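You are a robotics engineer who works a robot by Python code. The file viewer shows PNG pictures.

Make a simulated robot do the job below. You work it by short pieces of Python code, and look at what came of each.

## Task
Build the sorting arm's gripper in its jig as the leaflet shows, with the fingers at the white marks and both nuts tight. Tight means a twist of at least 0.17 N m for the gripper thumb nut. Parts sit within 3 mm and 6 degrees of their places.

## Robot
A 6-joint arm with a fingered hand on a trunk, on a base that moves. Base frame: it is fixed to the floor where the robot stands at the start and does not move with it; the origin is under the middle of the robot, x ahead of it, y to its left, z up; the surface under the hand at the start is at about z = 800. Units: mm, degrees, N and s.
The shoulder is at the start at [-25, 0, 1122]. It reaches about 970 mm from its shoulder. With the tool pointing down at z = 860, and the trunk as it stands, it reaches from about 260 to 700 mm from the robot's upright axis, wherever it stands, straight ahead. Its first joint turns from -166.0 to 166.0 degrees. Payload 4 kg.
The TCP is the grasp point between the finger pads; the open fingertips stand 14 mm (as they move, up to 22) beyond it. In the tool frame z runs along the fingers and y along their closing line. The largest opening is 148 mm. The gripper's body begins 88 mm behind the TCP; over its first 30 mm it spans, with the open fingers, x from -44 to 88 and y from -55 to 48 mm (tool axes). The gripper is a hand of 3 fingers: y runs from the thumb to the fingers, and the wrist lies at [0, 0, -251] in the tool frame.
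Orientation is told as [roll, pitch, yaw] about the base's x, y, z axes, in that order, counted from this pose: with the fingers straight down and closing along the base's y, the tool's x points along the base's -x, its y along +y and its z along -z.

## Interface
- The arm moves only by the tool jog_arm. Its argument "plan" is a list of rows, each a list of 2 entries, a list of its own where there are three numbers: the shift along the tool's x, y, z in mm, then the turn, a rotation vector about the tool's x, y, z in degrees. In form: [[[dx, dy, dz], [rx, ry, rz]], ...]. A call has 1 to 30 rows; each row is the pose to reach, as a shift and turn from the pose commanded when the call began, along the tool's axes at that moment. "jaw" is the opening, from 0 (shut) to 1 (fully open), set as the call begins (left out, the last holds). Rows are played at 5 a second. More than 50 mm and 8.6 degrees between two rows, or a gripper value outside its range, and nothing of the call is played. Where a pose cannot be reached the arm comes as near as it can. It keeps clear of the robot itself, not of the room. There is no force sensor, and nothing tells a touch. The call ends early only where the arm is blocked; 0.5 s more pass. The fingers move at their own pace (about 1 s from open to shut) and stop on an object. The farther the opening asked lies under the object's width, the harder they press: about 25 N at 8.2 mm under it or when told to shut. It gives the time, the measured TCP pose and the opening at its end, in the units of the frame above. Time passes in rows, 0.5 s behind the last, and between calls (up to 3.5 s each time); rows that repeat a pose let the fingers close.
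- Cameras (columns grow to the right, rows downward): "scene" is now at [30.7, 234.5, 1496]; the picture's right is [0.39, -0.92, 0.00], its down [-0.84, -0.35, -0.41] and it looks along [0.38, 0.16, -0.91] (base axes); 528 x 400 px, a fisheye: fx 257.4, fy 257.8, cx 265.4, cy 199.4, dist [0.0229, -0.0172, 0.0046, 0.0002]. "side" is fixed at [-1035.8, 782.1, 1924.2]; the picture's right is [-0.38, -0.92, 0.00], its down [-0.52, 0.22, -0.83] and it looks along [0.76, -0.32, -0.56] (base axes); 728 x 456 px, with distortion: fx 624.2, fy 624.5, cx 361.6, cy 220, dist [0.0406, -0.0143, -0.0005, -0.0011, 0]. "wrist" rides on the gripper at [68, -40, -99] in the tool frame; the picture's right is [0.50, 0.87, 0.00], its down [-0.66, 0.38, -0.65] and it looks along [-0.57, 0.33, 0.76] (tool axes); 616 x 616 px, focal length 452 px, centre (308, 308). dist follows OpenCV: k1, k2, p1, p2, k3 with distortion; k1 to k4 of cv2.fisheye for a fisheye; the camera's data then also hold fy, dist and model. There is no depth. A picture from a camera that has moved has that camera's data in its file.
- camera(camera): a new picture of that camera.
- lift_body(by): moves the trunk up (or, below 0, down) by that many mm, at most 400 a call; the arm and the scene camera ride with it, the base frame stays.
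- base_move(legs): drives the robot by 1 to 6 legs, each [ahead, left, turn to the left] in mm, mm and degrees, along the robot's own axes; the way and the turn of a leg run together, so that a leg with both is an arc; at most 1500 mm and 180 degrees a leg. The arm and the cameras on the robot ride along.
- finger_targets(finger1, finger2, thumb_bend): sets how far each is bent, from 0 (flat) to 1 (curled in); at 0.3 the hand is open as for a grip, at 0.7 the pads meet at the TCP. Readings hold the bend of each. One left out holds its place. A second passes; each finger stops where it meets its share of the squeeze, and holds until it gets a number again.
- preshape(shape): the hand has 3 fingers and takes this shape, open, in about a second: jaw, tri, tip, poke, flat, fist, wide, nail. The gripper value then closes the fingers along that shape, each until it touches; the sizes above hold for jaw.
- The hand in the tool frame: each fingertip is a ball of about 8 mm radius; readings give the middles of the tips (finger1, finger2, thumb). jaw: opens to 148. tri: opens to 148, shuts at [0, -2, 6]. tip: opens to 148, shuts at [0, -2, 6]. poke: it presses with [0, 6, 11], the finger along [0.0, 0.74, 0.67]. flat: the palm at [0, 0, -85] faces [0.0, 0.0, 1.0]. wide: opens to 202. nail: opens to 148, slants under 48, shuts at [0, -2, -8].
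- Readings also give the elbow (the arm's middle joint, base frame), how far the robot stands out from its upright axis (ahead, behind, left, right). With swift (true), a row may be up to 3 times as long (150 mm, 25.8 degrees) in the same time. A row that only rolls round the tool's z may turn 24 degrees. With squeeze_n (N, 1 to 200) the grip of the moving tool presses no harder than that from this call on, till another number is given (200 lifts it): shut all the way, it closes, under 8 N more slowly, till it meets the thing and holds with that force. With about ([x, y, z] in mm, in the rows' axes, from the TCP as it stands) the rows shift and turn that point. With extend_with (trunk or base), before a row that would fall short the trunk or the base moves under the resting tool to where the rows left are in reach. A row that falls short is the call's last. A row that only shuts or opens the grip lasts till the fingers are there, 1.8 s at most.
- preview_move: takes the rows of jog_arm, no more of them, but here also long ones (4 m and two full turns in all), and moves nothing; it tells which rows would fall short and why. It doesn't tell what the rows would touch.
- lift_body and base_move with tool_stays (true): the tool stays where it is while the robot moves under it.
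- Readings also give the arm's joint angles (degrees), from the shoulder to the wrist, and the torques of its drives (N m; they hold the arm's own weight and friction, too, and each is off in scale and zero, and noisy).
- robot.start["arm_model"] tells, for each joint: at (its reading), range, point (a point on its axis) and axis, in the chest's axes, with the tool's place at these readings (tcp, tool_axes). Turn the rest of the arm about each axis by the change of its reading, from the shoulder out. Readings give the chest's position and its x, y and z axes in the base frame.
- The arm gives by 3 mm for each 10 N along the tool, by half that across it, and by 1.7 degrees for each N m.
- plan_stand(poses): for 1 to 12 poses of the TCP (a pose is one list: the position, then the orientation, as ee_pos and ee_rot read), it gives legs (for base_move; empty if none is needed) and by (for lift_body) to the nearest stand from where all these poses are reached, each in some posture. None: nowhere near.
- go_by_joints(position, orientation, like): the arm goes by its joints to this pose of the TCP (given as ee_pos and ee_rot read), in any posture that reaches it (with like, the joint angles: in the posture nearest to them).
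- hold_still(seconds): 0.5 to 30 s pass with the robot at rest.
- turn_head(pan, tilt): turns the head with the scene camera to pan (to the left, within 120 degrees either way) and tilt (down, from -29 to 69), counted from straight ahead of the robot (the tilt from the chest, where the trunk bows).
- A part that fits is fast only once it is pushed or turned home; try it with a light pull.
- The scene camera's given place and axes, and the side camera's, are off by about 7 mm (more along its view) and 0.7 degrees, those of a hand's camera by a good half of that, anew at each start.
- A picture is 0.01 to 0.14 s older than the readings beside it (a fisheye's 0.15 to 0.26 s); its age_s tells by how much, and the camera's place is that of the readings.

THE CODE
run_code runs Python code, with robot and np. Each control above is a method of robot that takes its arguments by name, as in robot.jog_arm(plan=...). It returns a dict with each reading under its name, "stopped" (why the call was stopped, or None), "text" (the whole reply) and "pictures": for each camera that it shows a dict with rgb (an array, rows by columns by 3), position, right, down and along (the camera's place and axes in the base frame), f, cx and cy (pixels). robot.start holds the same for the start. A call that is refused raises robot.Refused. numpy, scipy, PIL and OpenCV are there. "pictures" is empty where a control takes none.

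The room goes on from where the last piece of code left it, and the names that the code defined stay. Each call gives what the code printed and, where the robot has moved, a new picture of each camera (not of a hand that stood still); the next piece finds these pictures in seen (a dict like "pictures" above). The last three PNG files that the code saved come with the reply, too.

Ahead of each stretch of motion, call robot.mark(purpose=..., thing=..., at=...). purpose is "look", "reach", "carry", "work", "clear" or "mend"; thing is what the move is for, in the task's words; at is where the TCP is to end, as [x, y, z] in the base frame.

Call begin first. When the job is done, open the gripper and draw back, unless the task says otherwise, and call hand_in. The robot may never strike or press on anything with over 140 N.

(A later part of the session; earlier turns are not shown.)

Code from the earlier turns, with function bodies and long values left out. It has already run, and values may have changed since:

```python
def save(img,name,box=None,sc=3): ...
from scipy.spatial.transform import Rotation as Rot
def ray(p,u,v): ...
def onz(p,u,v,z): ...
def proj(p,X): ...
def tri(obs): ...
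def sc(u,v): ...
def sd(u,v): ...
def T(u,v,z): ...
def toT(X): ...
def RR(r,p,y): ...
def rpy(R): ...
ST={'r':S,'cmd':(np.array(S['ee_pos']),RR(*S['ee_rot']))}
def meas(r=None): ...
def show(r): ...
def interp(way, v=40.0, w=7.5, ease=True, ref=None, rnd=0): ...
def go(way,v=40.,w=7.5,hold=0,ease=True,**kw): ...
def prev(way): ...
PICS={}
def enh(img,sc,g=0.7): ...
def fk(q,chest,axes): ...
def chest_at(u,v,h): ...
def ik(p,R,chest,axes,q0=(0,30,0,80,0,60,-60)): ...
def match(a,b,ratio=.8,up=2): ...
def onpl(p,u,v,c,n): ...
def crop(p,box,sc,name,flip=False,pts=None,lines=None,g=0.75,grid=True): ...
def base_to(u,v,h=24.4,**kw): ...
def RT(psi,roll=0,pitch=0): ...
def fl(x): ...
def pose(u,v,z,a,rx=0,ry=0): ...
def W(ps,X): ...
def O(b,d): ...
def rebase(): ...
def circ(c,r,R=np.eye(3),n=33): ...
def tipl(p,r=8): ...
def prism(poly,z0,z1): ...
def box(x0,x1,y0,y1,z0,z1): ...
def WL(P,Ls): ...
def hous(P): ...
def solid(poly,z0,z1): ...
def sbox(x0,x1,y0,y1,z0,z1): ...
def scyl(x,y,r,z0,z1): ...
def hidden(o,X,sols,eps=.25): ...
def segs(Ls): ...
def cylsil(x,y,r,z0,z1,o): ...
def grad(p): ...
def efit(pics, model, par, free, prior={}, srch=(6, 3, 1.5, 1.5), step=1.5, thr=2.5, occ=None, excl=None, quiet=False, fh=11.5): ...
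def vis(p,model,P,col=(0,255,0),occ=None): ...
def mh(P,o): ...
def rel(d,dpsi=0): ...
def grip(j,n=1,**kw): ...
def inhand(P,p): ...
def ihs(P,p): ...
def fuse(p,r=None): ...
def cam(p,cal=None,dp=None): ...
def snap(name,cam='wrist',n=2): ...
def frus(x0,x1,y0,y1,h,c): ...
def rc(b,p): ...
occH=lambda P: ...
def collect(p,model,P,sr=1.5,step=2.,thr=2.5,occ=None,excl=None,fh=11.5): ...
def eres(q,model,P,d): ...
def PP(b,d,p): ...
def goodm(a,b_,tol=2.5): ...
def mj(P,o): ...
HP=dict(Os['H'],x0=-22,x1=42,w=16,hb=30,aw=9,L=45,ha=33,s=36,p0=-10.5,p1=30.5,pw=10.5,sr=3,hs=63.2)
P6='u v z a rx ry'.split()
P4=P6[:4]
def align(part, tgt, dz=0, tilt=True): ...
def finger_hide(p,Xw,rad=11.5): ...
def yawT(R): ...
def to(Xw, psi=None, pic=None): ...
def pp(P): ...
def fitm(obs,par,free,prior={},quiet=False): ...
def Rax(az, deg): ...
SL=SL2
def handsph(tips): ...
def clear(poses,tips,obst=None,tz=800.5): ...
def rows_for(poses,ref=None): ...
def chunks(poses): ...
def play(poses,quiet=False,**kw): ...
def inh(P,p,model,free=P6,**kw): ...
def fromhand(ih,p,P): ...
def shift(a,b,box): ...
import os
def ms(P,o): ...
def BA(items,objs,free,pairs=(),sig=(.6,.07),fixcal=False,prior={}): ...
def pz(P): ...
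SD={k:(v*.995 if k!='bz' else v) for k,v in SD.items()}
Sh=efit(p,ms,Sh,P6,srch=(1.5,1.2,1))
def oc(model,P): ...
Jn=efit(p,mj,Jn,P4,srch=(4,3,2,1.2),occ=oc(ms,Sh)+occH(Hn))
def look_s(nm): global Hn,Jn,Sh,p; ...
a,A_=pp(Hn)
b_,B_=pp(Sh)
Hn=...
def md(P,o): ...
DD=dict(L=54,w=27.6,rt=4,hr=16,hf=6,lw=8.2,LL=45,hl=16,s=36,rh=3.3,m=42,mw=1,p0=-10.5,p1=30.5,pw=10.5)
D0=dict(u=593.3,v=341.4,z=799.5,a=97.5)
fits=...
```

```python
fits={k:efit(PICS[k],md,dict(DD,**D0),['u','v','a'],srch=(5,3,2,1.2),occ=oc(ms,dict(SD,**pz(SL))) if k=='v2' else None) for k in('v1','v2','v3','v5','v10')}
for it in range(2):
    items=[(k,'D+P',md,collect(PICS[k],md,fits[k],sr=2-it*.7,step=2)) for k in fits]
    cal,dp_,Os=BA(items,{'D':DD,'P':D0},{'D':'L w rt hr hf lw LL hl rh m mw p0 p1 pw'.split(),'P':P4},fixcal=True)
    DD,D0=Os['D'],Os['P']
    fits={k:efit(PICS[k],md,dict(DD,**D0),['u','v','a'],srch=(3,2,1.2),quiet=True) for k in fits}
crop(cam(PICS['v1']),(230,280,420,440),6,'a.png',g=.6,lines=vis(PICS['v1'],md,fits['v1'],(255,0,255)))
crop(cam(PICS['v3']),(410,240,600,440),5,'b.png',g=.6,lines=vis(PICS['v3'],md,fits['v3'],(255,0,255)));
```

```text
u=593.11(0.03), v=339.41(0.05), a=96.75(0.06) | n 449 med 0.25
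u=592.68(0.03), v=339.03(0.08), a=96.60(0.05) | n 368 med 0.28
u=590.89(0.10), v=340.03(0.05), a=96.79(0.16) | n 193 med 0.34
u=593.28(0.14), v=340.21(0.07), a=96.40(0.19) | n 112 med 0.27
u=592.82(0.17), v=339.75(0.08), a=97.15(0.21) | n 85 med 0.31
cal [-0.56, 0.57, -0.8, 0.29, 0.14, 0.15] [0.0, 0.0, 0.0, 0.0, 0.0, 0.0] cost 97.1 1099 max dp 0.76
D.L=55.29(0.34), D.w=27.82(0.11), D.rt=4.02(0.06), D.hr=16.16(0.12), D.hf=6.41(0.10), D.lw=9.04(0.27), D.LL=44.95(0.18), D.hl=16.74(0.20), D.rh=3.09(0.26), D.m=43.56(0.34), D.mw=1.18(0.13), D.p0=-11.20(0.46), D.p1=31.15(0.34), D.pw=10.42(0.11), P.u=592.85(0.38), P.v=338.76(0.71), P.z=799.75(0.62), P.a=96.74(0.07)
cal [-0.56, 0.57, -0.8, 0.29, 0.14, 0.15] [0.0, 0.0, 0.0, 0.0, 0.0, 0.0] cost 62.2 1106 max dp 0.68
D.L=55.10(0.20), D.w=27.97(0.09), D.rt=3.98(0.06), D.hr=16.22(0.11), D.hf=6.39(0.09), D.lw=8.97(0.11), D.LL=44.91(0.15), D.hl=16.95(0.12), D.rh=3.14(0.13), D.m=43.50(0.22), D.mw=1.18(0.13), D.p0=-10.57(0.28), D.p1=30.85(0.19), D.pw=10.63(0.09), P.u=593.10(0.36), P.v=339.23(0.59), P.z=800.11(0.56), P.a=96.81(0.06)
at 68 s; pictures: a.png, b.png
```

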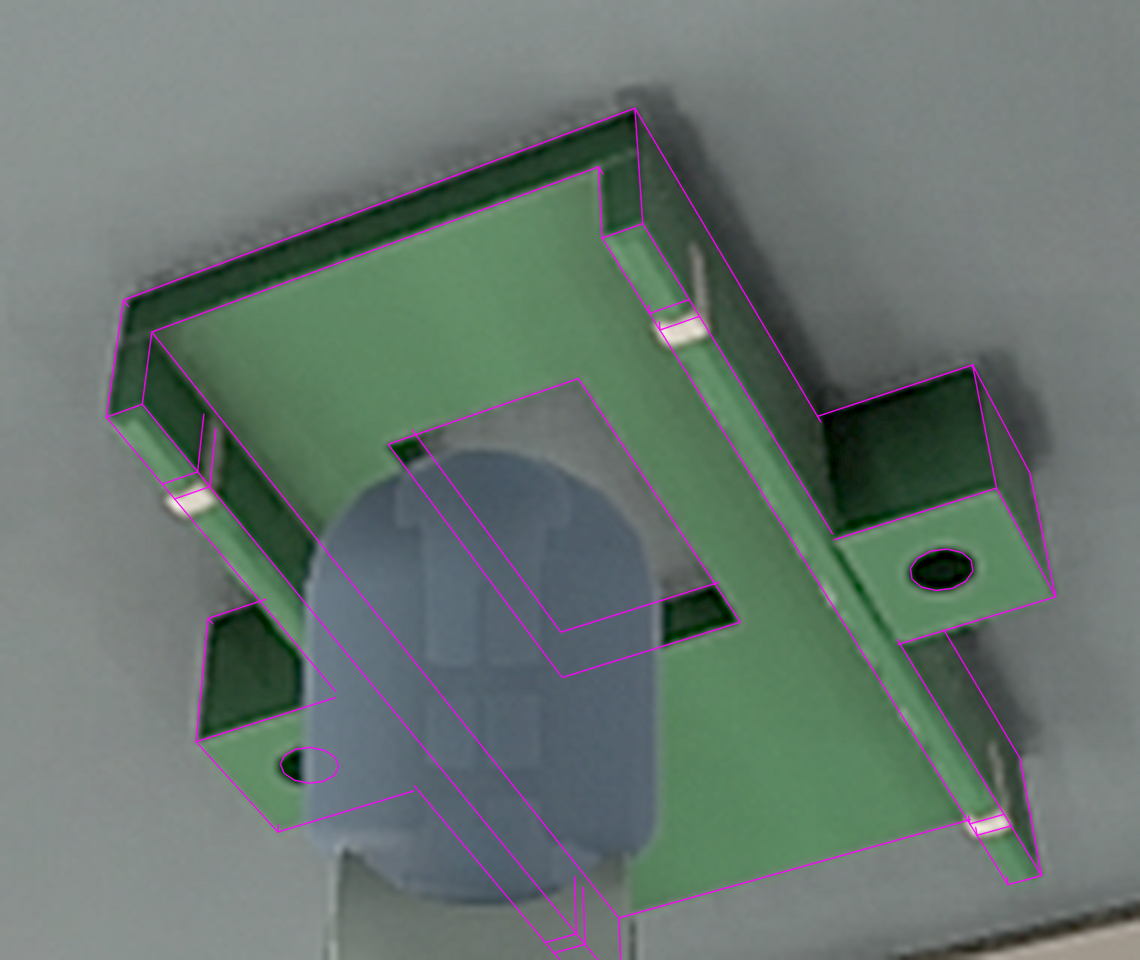

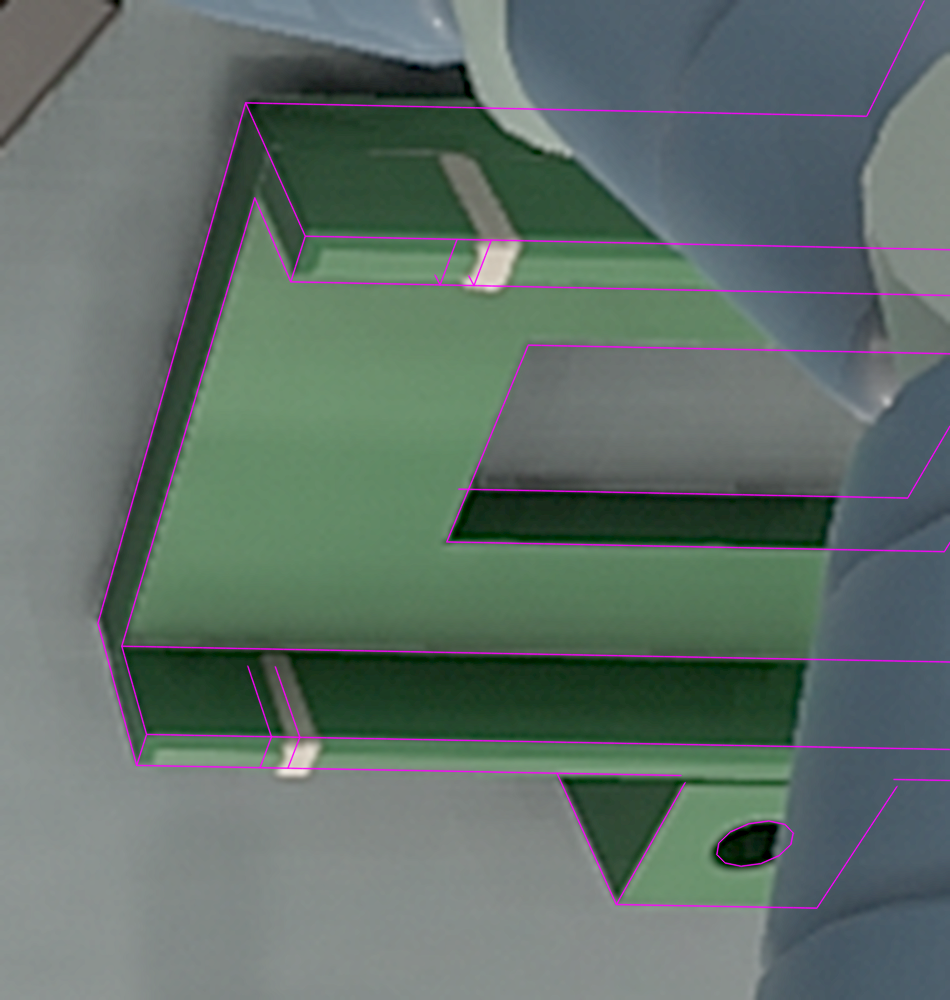

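```python
DD.update(L=55,w=28,rt=4,hr=16.2,hf=6.4,lw=9,LL=45,hl=17,rh=3.2,m=42.2,mw=1.15,p0=-10.6,p1=30.7,pw=10.6)
OBST={'padA':(514,498,18,823),'nutA':(470,431,13,811),'coverL':(690,440,22,816),'rackA':(426,332,12,848),'rackB':(341,444,12,848),'studF':(391,203,3,871),'studN':(319,203,3,871)}
def tipsr(r): return [[.866*r,.5*r,6],[-.866*r,.5*r,6],[0,-r,6]]
robot.mark(purpose='clear',thing='gripper servo',at=fl(T(356,210,900)))
go([rel((0,1,42))],v=25,quiet=True)
rebase()
g=W(pp(D0),(0,-12,0))[0];psi=D0['a']+90-30-360
way=[(T(385,300,915),RT(-182)),(T(480,365,905),RT(-192)),(T(590,352,880),RT(psi)),(g+[0,0,48],RT(psi),25)]
ps_=interp(way,v=42,w=8);clear(ps_,tipsr(76));clear([(g+[0,0,17.6],RT(psi))],tipsr(76))
print([toT(onz(cam(PICS['v1']),u,v,z)) for u,v,z in[(220,478,802),(448,428,802),(280,520,802),(452,487,802)]])
robot.mark(purpose='reach',thing='gripper deck',at=fl(g+[0,0,17.6]))
```

```text
{'table': (31.6, 10), 'wall': (45.3, 10), 'coverL': (38.1, 10), 'rackA': (33.3, 6), 'studF': (33.7, 0), 'studN': (25.4, 0), 'leafG': (30.2, 10)}
{'table': (1.2, 0), 'wall': (45.3, 0), 'coverL': (30.2, 0), 'leafG': (25.7, 0)}
[array([464.6, 243.2, 802. ]), array([655.7, 252.2, 802. ]), array([483., 154., 802.]), array([646.3, 163.6, 802. ])]
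at 69 s; pictures: scene, wrist, side
```

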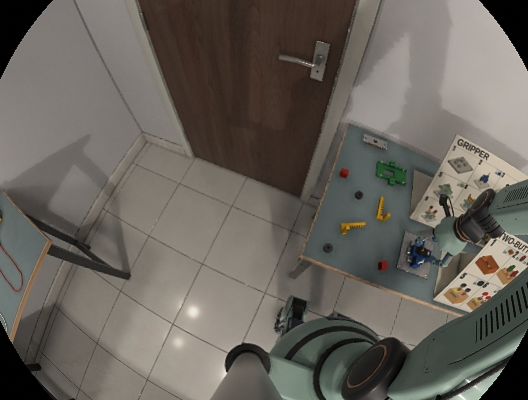

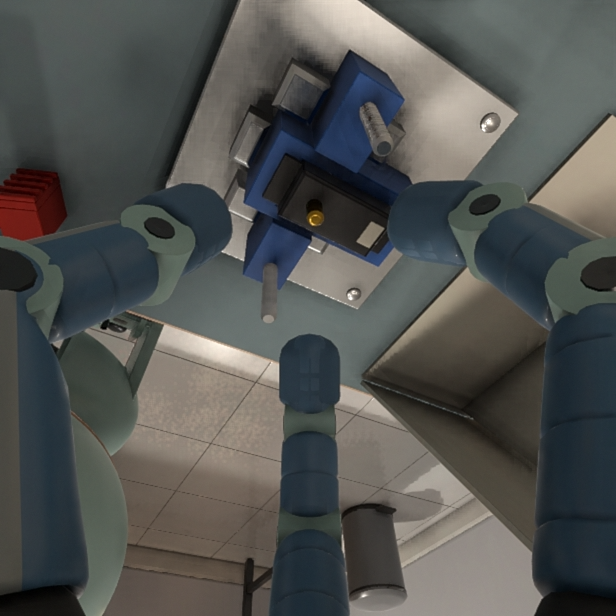

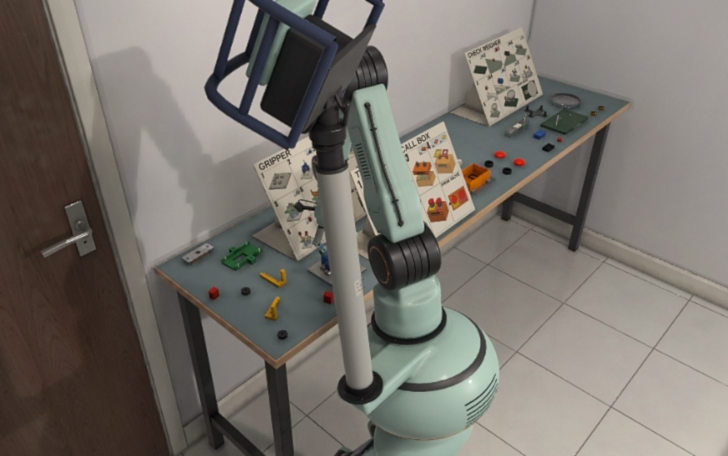

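```python
snap('a1',n=3)
play(ps_,jaw=0.92)
p=ST['pic']=snap('d1',n=3)
D1=efit(p,md,dict(DD,**D0),P4,srch=(8,5,3,2,1.2));print(*ihs(D1,p))
crop(cam(p),(80,80,540,400),3,'a.png',g=.6,lines=vis(p,md,D1,(255,0,255)));
```

```text
t 71.7 pos [413.1, 561.7, 846.7] T [608.2 340.9 846.7] rot [-0.2, 0.0, -178.5] gap 136.0 stopped None
  q [0.2, 46.2, 0.0, 80.0, 0.3, 45.8, 113.1] tau [-0.86, -22.46, 0.3, -3.51, 0.04, 0.14, 0.05] base [-110.2, 317.7, 24.9] chest [-157.0, 297.3, 1126.2]
  tips [[66.1, 38.5, 5.6], [-65.1, 37.2, 6.2], [0.6, -75.6, 5.8]] bend [0.33, 0.34, 0.33]
u=593.44(0.04), v=340.39(0.02), z=800.92(0.05), a=96.79(0.02) | n 777 med 0.22
[-14.5   6.4  46.4] [-60.2  -0.    0.2]
at 72 s; pictures: scene, wrist, side, a.png
```

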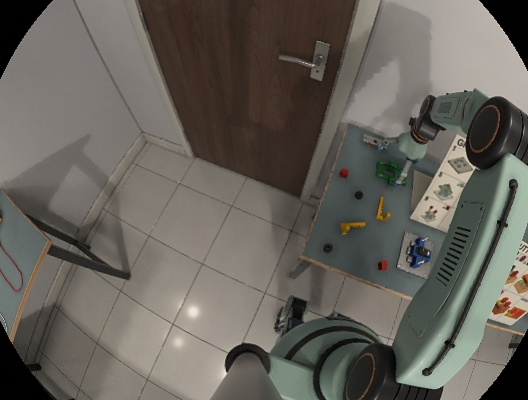

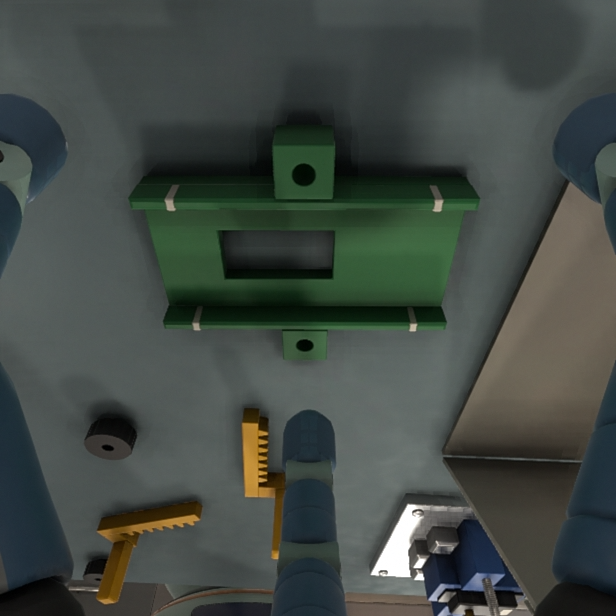

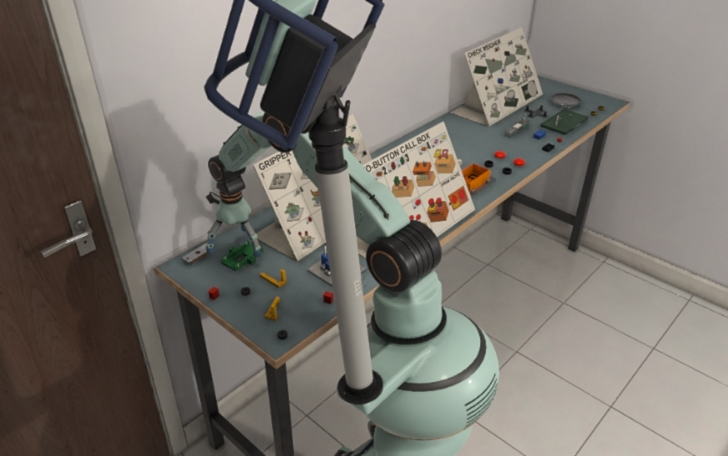

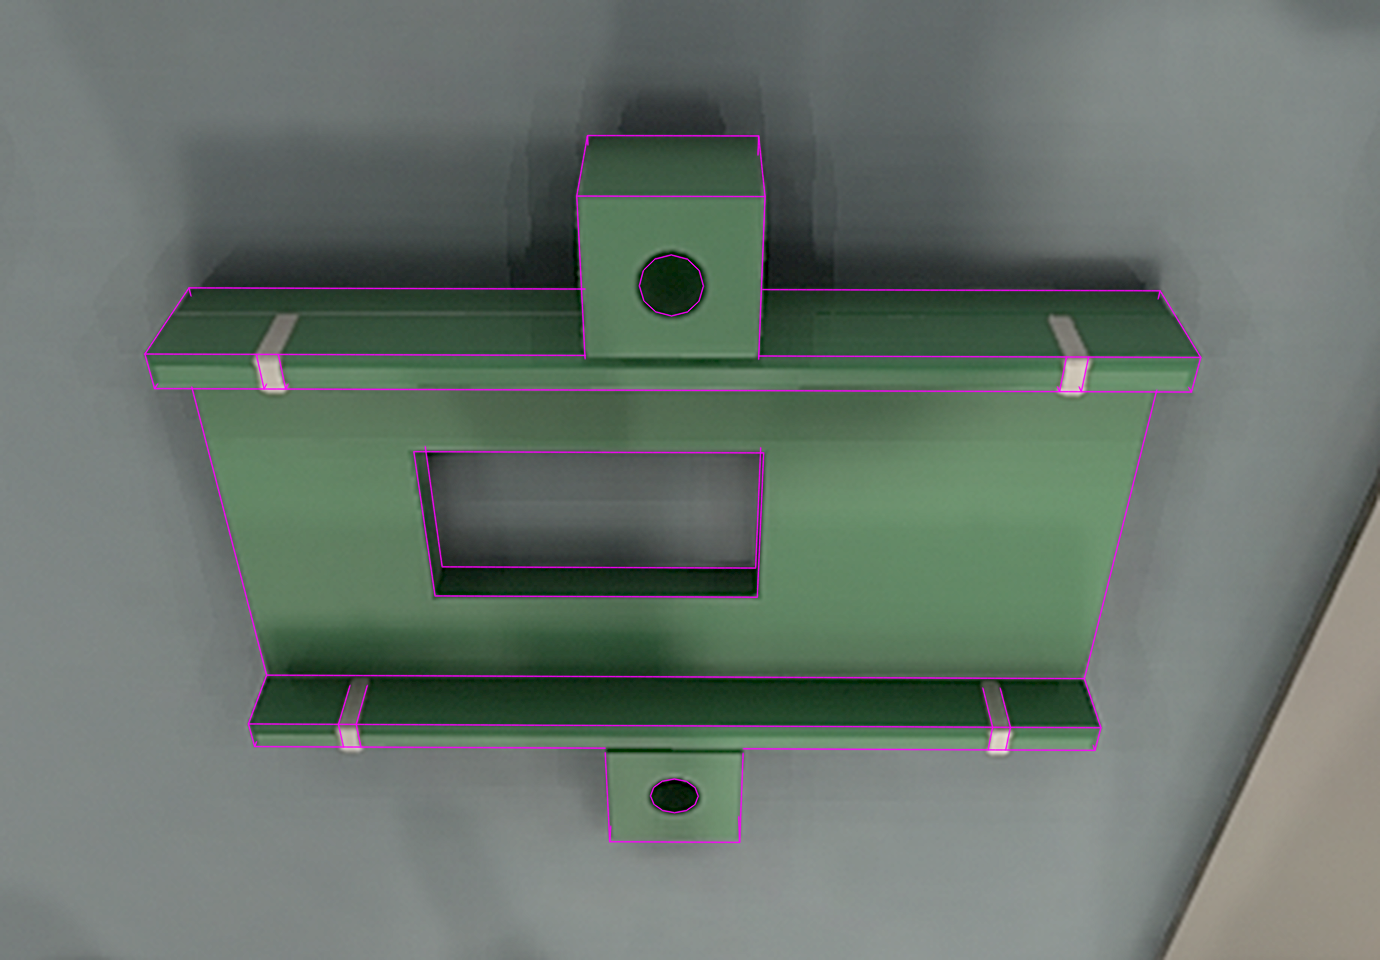

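```python
g=W(pp(D1),(0,-12.5,18))[0]
go([to(g,D1['a']+60-360)],v=12)
p=ST['pic']=snap('d2',n=3)
D2=efit(p,md,D1,P4,srch=(6,3,2,1.2));print(*ihs(D2,p))
t,_=inhand(D2,p)
if np.hypot(t[0]+10.8,t[1]-6.2)<3 and t[2]<20.5:
    grip(0.0,n=4,squeeze_n=15)
    p=ST['pic']=snap('d3',n=3)
    D3=efit(p,md,D2,P6,srch=(12,8,5,3,2,1.2));print(*ihs(D3,p))
    crop(cam(p),(80,80,540,440),3,'a.png',g=.6,lines=vis(p,md,D3,(255,0,255)));
```

```text
t 72.9 pos [407.8, 559.9, 819.0] T [602.7 341.4 819. ] rot [-0.2, 0.1, -179.1] gap 136.0 stopped None
  q [0.1, 48.4, 0.0, 81.1, 0.2, 42.5, 113.7] tau [-0.72, -22.46, 0.28, -3.19, 0.09, 0.1, -0.03] base [-110.2, 317.7, 24.9] chest [-157.1, 297.3, 1126.1]
  tips [[66.1, 38.5, 5.6], [-65.1, 37.2, 6.2], [0.6, -75.6, 5.8]] bend [0.33, 0.34, 0.33]
u=593.44(0.03), v=340.30(0.02), z=800.21(0.04), a=96.81(0.02) | n 767 med 0.24
[-9.2  4.8 19.2] [-59.7  -0.1   0.2]
t 75.6 pos [407.8, 559.9, 819.0] T [602.7 341.4 819. ] rot [-0.2, 0.1, -179.1] gap 80.5 stopped None
  q [0.1, 48.3, 0.0, 81.2, 0.2, 42.5, 113.7] tau [-0.67, -22.39, 0.32, -3.63, 0.06, 0.15, 0.06] base [-110.2, 317.7, 24.9] chest [-157.0, 297.4, 1126.1]
  tips [[39.1, 14.9, 5.8], [-50.2, 30.0, 5.8], [0.0, -46.2, 4.9]] bend [0.52, 0.43, 0.49]
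u=594.91(0.06), v=342.58(0.02), z=800.48(0.06), a=99.33(0.03), rx=0.03(0.06), ry=-0.09(0.04) | n 613 med 0.26
[-8.7  2.2 19.1] [-57.2  -0.2   0.1]
at 76 s; pictures: scene, wrist, side, a.png
```

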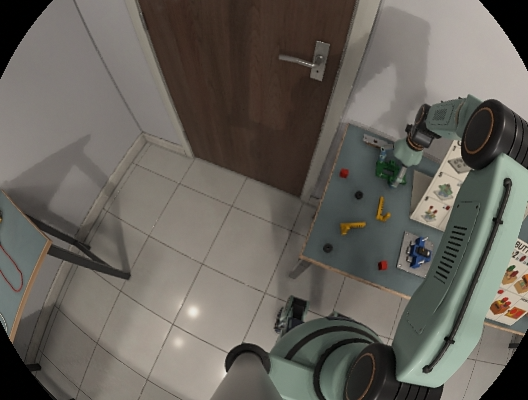

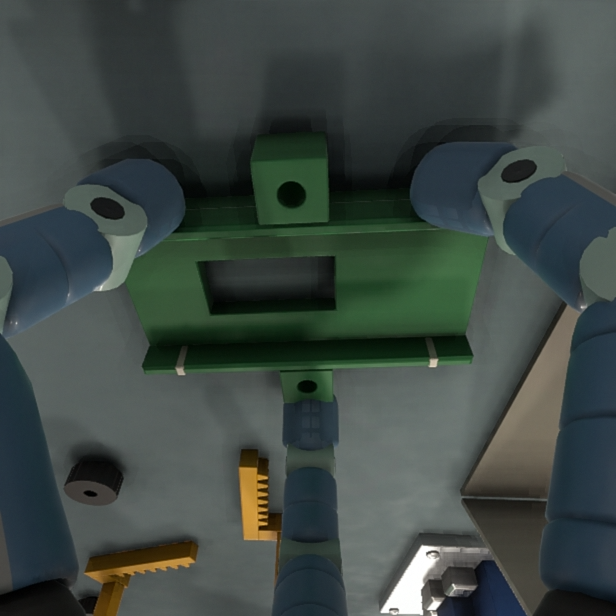

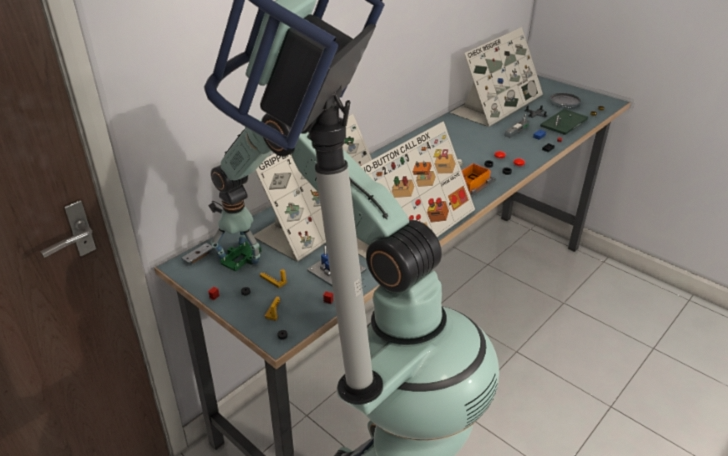

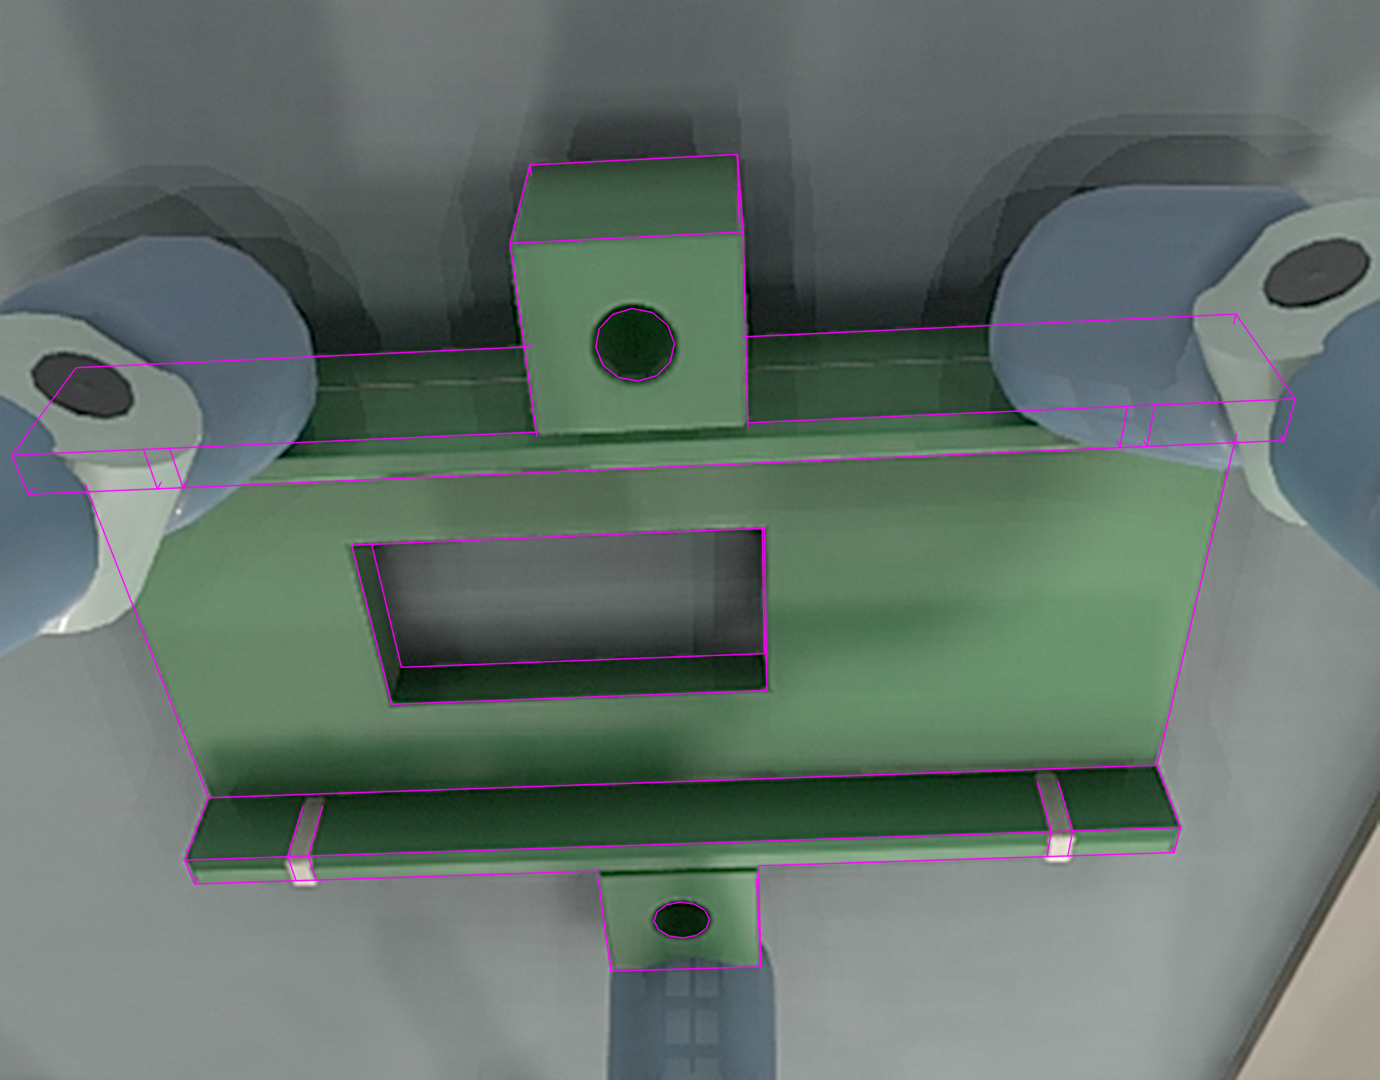

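```python
IHd=inhand(D3,PICS['d3'])
_hs=handsph
def handsph(tips):
    sp=_hs(tips)
    return np.r_[sp,HELD] if HELD is not None else sp
HELD=np.c_[np.array([[x,y,8] for x in(-50,0,50) for y in(-23,23)]+[[0,40,8],[0,-40,8]])@IHd[1].T+IHd[0],np.full(8,10.)]
def tool_for(ih,ps,dz=0):
    R_=ps[1]@ih[1].T;return ps[0]+[0,0,dz]-R_@ih[0],R_
HS=dict(HP,u=355.2,v=202.9,z=807.2,a=-89.7,rx=0,ry=0)
Pt,Rt=tool_for(IHd,pp(HS),76);print(toT(Pt),yawT(Rt))
pc,Rc=ST['cmd']
way=[(pc+[0,0,15],Rc,15),(T(575,370,885),RT(-175)),(T(470,360,915),RT(-110)),(T(385,275,918),RT(-55)),(Pt+[0,0,8],Rt),(Pt,Rt,15)]
ps_=interp(way,v=40,w=8.2);clear(ps_[2:],ST['r']['fingertips'])
robot.mark(purpose='carry',thing='gripper deck',at=fl(Pt-[0,0,43]))
play(ps_)
p=ST['pic']=snap('d4',n=3)
Dh=efit(p,md,fromhand(IHd,p,DD),P6,srch=(5,3,2,1.2));print(*ihs(Dh,p))
Hn=efit(p,mh,HS,P4,srch=(4,3,2,1.2),occ=oc(md,Dh)+oc(mj,Jn))
Jn=efit(p,mj,Jn,P4,srch=(4,3,2,1.2),occ=oc(md,Dh)+occH(Hn))
crop(cam(p),(100,0,520,440),3,'a.png',g=.6,lines=vis(p,md,Dh,(255,0,255))+vis(p,mh,Hn,occ=oc(md,Dh))+vis(p,mj,Jn,(255,255,0),occ=oc(md,Dh)+occH(Hn)));
```

```text
[346.8 205.7 902.4] -32.507909701125804
{'table': (33.7, 0), 'rackA': (37.6, 7), 'studF': (10.2, 21), 'studN': (10.2, 21), 'leafG': (41.4, 13), 'leafC': (41.7, 21)}
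t 80.9 pos [230.7, 330.1, 903.3] T [346.5 205.3 903.3] rot [-0.3, 0.0, -8.3] gap 76.6 stopped None
  q [22.0, 16.0, 0.0, 131.6, 6.1, 25.5, -84.1] tau [-0.34, -13.86, 0.36, -1.95, 0.05, 0.14, 0.03] base [-110.2, 317.8, 24.9] chest [-157.0, 297.4, 1126.2]
  tips [[32.7, 17.3, 5.0], [-55.0, 28.7, 6.1], [-0.3, -41.3, 4.6]] bend [0.54, 0.41, 0.51]
u=356.53(0.14), v=201.06(0.04), z=884.32(0.15), a=-91.29(0.06), rx=2.27(0.17), ry=-2.00(0.09) | n 271 med 0.37
[-10.1   2.1  19.5] [-58.6  -3.1  -0.2]
u=355.82(0.07), v=202.75(0.03), z=807.38(0.20), a=-89.47(0.04) | n 235 med 0.24
u=354.87(0.03), v=203.02(0.05), z=809.04(0.11), a=-89.45(0.04) | n 285 med 0.24
at 81 s; pictures: scene, wrist, side, a.png
```

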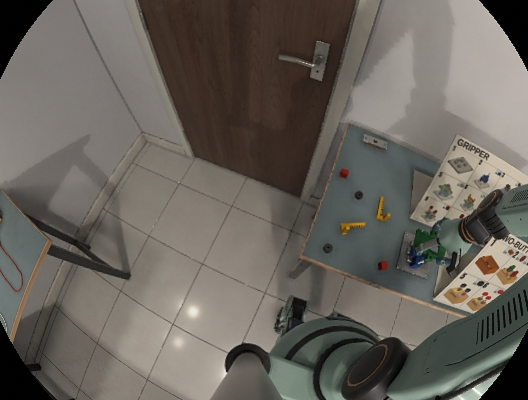

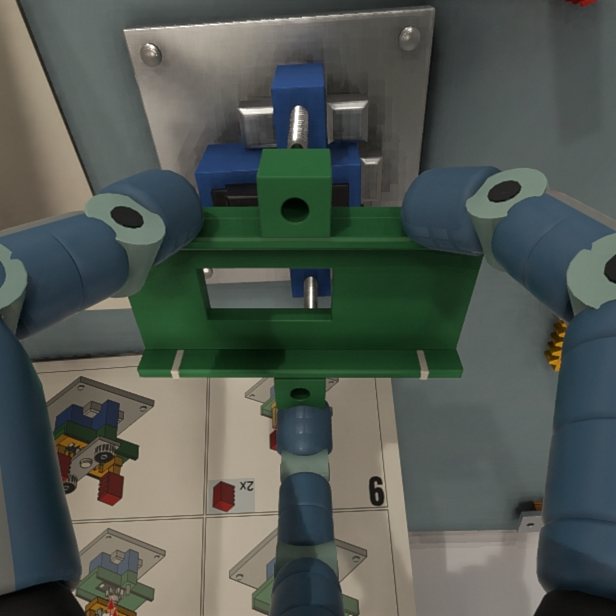

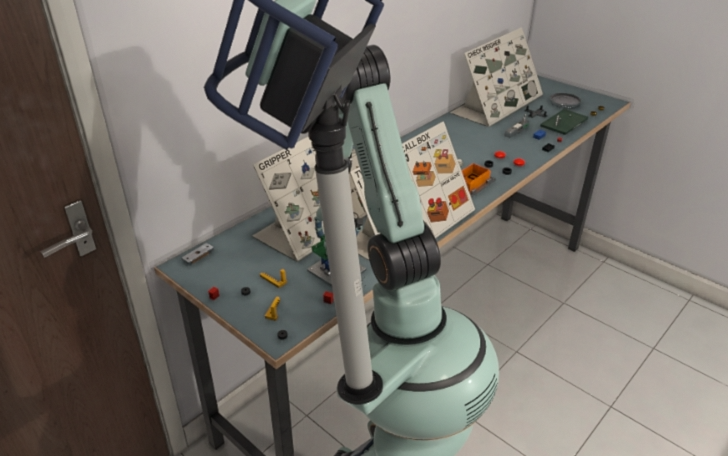

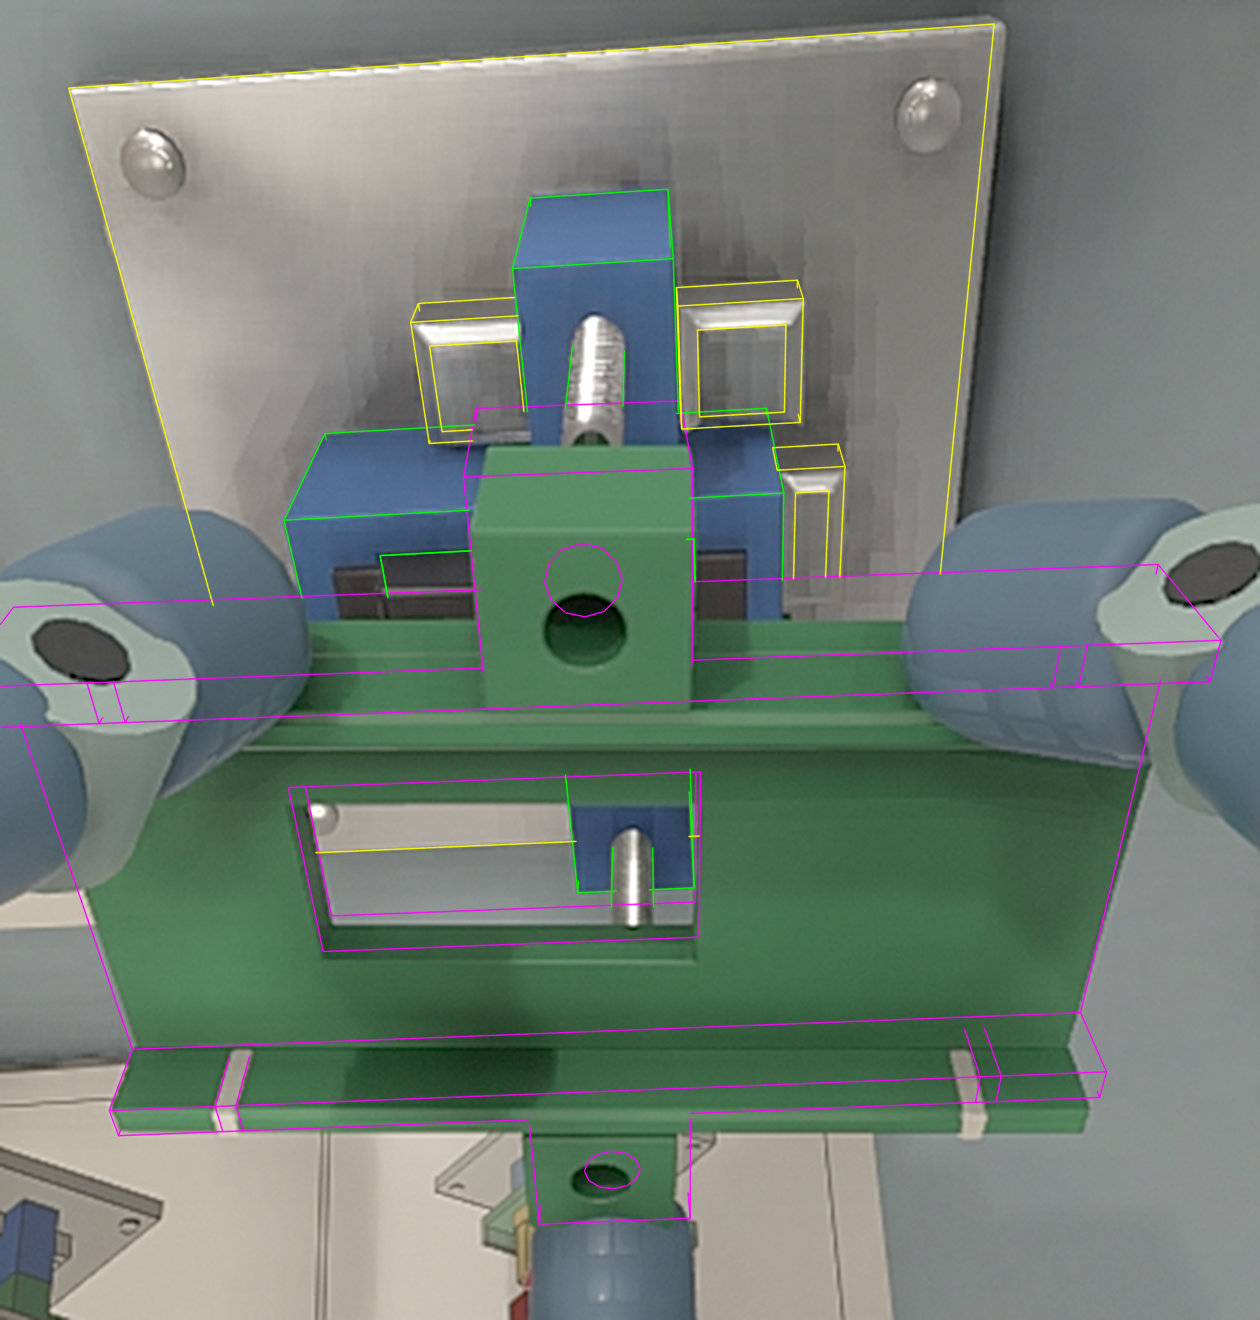

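```python
bd=crop(cam(p),(100,0,520,440),3,'a.png',g=.6);os.remove('a.png')
od4=PP(bd,{'0,-s,hl':(586,630),'0,s,hl':(601,1181),'lw,-LL,0':(486,447),'-lw,-LL,0':(690,446),'lw,-LL,hl':(472,530),'-lw,-LL,hl':(693,530),'L,w,hr':(115,1134),'-L,w,hr':(1085,1133),'L,w-rt,hf':(132,1049),'-L,w-rt,hf':(1069,1048),'p1,pw,hf':(320,961),'p0,pw,hf':(697,962),'p1,-pw,hf':(290,804),'p0,-pw,hf':(697,806)},p)
Dh=fitm(od4,Dh,P6);Dh=efit(p,md,Dh,P6,srch=(2,1.5,1.2));print(*ihs(Dh,p))
def mhs(P,o):
    Ls,sol=mh(P,o)
    for s in(1,-1): Ls+=[circ((0,s*P['s'],P['hs']),1.8,n=13)]
    return Ls,sol
Sv=lambda H_:dict(SD,**dict(pz(H_),z=H_['z']+3.3))
Hn=efit(p,mh,HS,P4,srch=(3,2,1.2),occ=oc(md,Dh)+oc(mj,Jn)+oc(ms,Sv(HS)))
Jn=efit(p,mj,Jn,P4,srch=(3,2,1.2),occ=oc(md,Dh)+occH(Hn))
def relp(A,B_,txt=''):
    a,A_=pp(A);b_,B2=pp(B_);t=A_.T@(b_-a);w=Rot.from_matrix(A_.T@B2).as_rotvec(degrees=True);print(txt,np.round(t,2).tolist(),np.round(w,2).tolist());return t,w
relp(Hn,Dh,'deck in housing')
crop(cam(p),(100,0,520,440),3,'a.png',g=.6,lines=vis(p,md,Dh,(255,0,255))+vis(p,mhs,Hn,occ=oc(md,Dh)));
```

```text
u=359.18(0.24), v=200.83(0.08), z=885.13(0.28), a=-92.58(0.10), rx=-0.30(0.29), ry=-0.20(0.18) rms 0.65 worst [(5, 1.7), (11, 1.3), (4, 1.3)]
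u=359.44(0.08), v=200.85(0.03), z=884.78(0.09), a=-92.52(0.03), rx=-0.40(0.07), ry=0.03(0.05) | n 579 med 0.26
[-12.7   3.5  19. ] [-59.8   0.3   0.1]
u=355.80(0.07), v=202.76(0.03), z=807.62(0.20), a=-89.48(0.04) | n 251 med 0.22
u=354.87(0.03), v=203.02(0.05), z=809.02(0.11), a=-89.45(0.04) | n 299 med 0.25
deck in housing [1.95, 3.62, 77.16] [-0.39, 0.04, -3.05]
at 81 s; pictures: a.png
```

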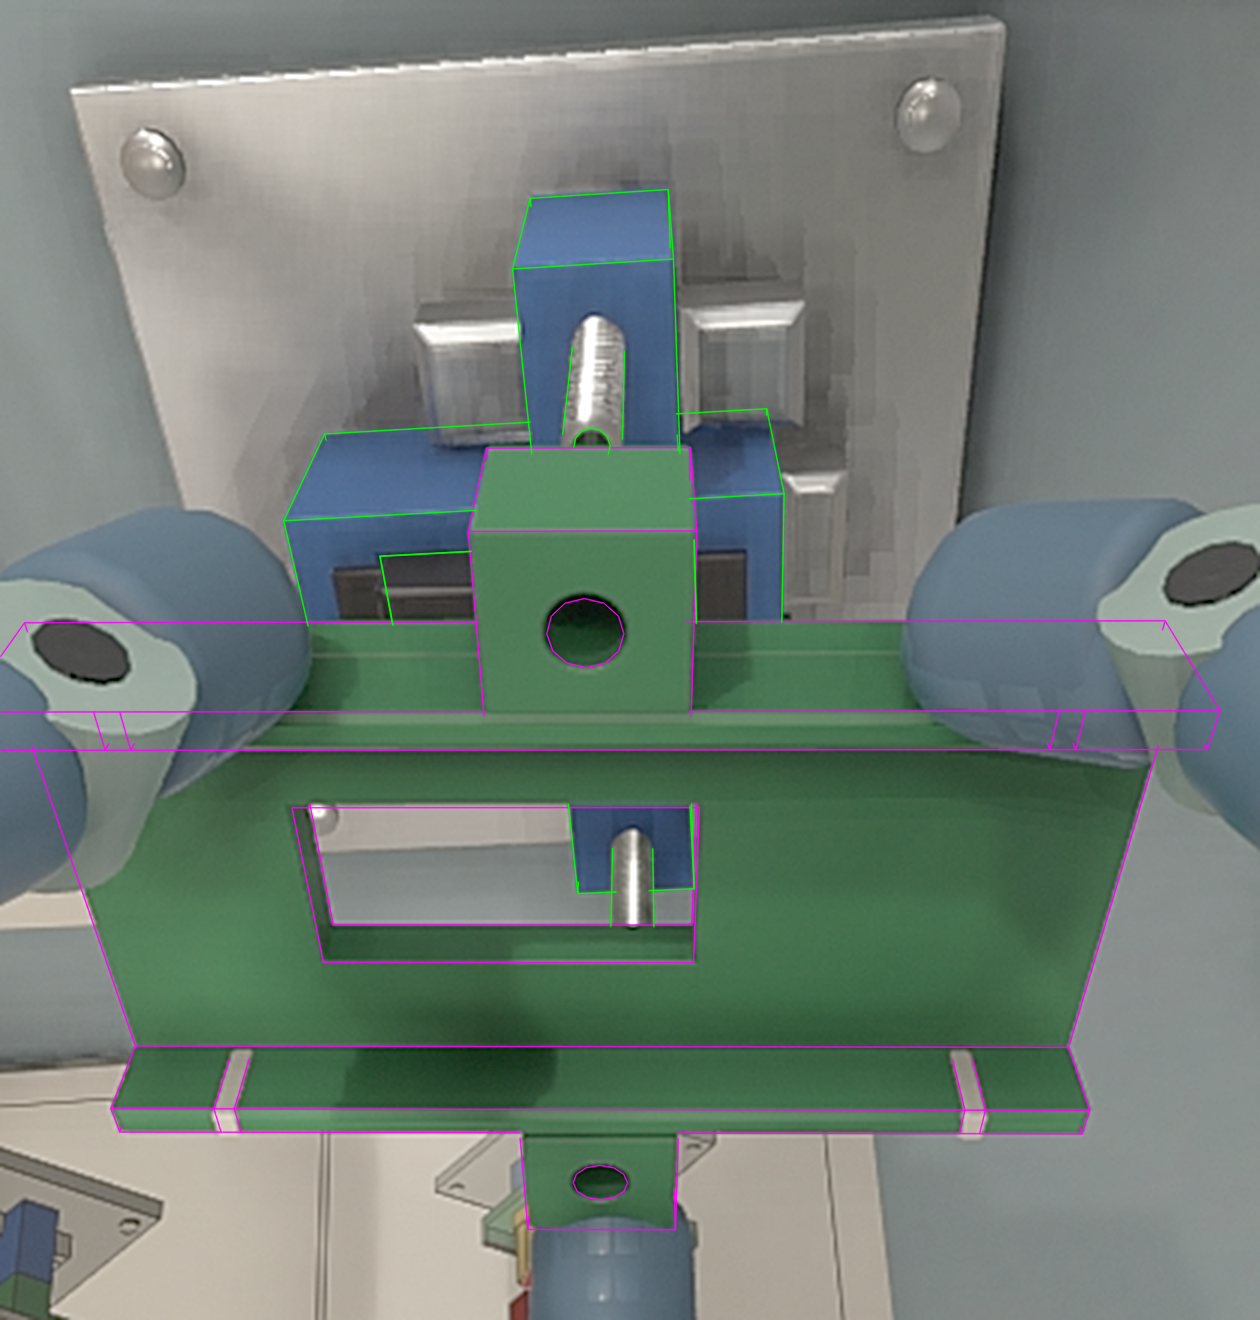

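```python
IHd=inhand(Dh,p)
def look_d(nm,sr=(4,2,1.2)):
    global Dh,Hn,Jn,p,IHd
    p=ST['pic']=snap(nm,n=3)
    Dh=efit(p,md,fromhand(IHd,p,DD),P6,srch=sr);print(*ihs(Dh,p));IHd=inhand(Dh,p)
    Hn=efit(p,mh,Hn,P4,srch=(4,3,2,1.2),occ=oc(md,Dh)+oc(mj,Jn)+oc(ms,Sv(Hn)))
    Jn=efit(p,mj,Jn,P4,srch=(4,3,2,1.2),occ=oc(md,Dh)+occH(Hn))
    return relp(Hn,Dh,'deck in housing')
go([align(Dh,Hn,66)],v=5)
look_d('d5')
crop(cam(p),(180,40,440,440),3.5,'a.png',g=.6,lines=vis(p,md,Dh,(255,0,255))+vis(p,mhs,Hn,occ=oc(md,Dh)));
```

```text
move T [-3.96, 1.26, -11.25] turn [-0.04, -0.39, 3.05]
t 82.1 pos [226.3, 330.6, 891.6] T [342.7 207.6 891.6] rot [-0.1, -0.1, -5.3] gap 76.5 stopped None
  q [21.9, 17.3, 0.0, 132.6, 7.3, 22.9, -88.5] tau [0.04, -13.88, 0.28, -1.69, 0.15, 0.14, -0.02] base [-110.2, 317.7, 24.9] chest [-157.1, 297.3, 1126.2]
  tips [[33.3, 17.1, 4.7], [-55.1, 29.9, 5.2], [-0.3, -41.3, 4.6]] bend [0.54, 0.41, 0.51]
u=356.59(0.09), v=204.13(0.02), z=872.87(0.09), a=-89.31(0.03), rx=0.02(0.07), ry=0.09(0.04) | n 596 med 0.28
[-12.7   3.7  19.1] [-59.7   0.1   0.2]
u=355.62(0.09), v=203.33(0.04), z=806.86(0.21), a=-89.56(0.05) | n 196 med 0.19
u=354.55(0.03), v=203.58(0.05), z=808.38(0.09), a=-89.47(0.04) | n 254 med 0.26
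deck in housing [-0.78, 0.97, 66.01] [0.02, 0.09, 0.25]
at 82 s; pictures: scene, wrist, side, a.png
```

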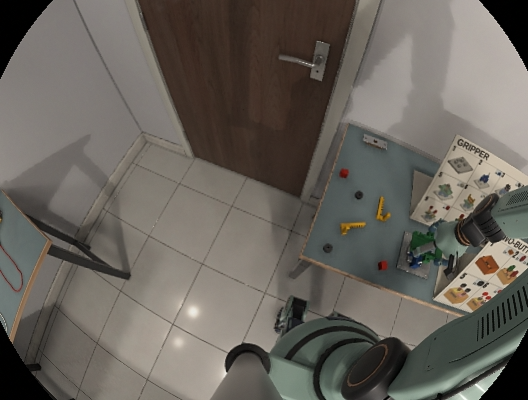

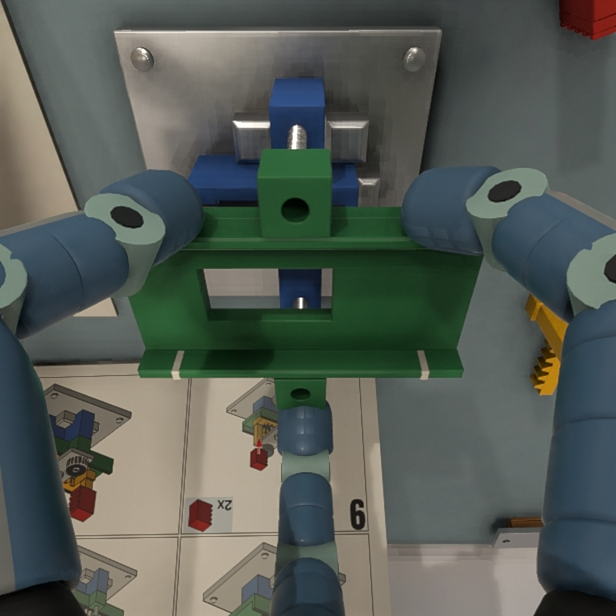

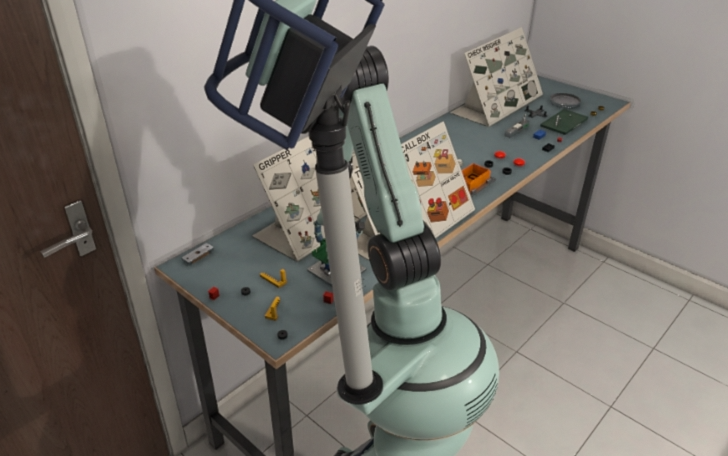

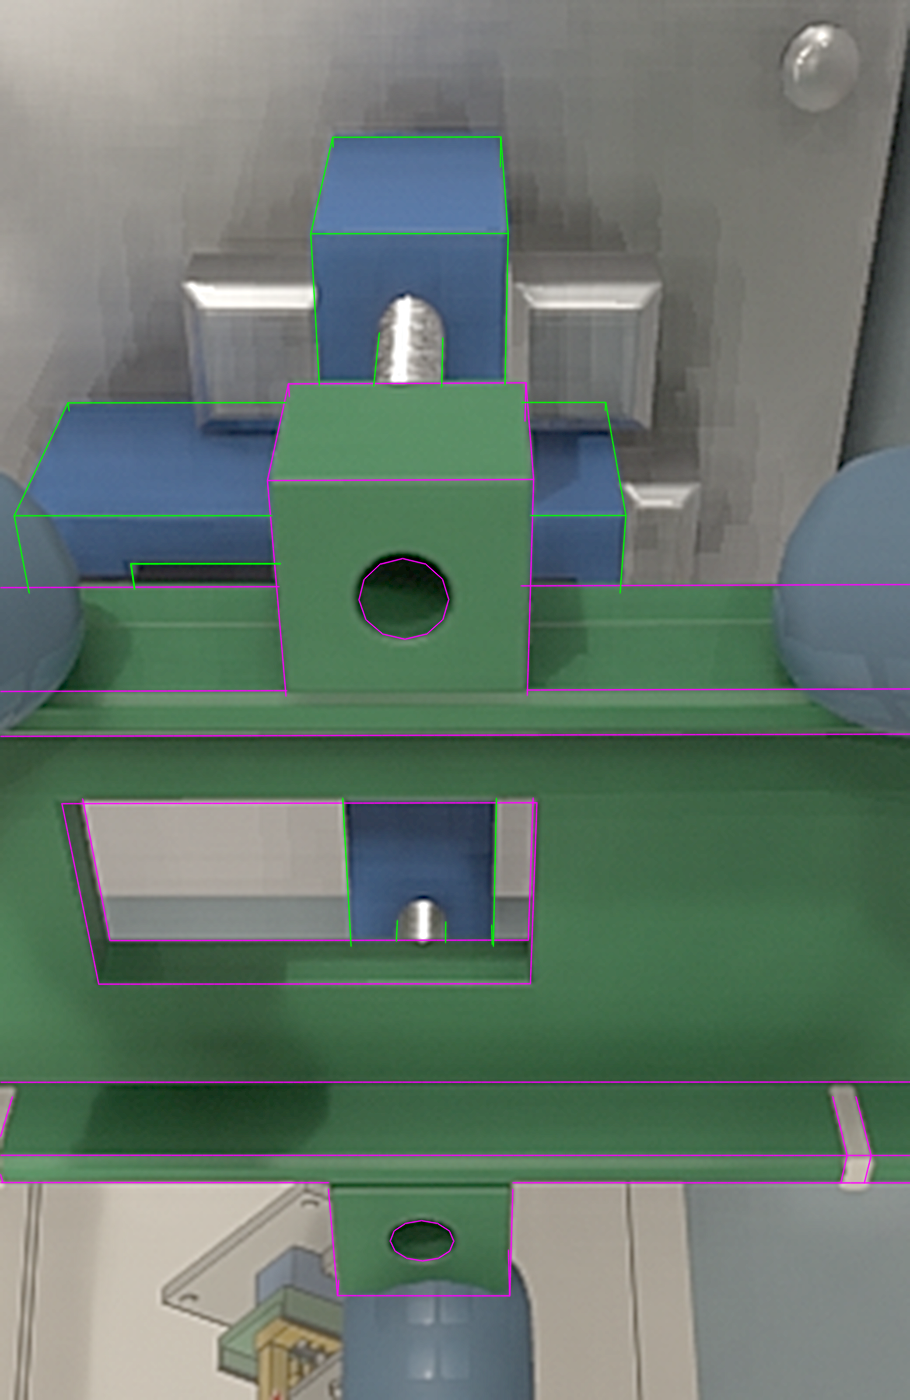

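```python
Ht=dict(Hn,u=Hn['u']-.2)
go([align(Dh,Ht,65.3),align(Dh,Ht,58)],v=3,ease=False)
look_d('d6');
```

```text
move T [-1.15, -0.7, -0.71] turn [-0.09, 0.02, -0.25]
move T [-1.15, -0.7, -8.01] turn [-0.09, 0.02, -0.25]
t 83.0 pos [225.7, 330.3, 883.8] T [342.  207.6 883.8] rot [-0.1, -0.1, -5.3] gap 76.6 stopped None
  q [22.1, 18.5, 0.0, 132.8, 7.8, 21.5, -89.1] tau [0.11, -13.98, 0.38, -1.55, 0.08, 0.21, -0.03] base [-110.2, 317.7, 24.9] chest [-157.0, 297.3, 1126.1]
  tips [[33.3, 17.1, 4.7], [-53.6, 30.9, 4.5], [-0.3, -41.3, 4.6]] bend [0.54, 0.41, 0.51]
u=355.55(0.09), v=203.62(0.03), z=865.10(0.09), a=-88.89(0.04), rx=-0.06(0.08), ry=-0.19(0.05) | n 577 med 0.33
[-12.3   4.   19.1] [-59.2   0.1  -0.1]
u=355.92(0.09), v=203.20(0.05), z=807.62(0.19), a=-89.20(0.07) | n 165 med 0.22
u=354.47(0.03), v=204.16(0.04), z=811.30(0.09), a=-89.42(0.04) | n 233 med 0.26
deck in housing [-0.42, -0.36, 57.47] [-0.06, -0.19, 0.3]
at 83 s; pictures: scene, wrist, side
```

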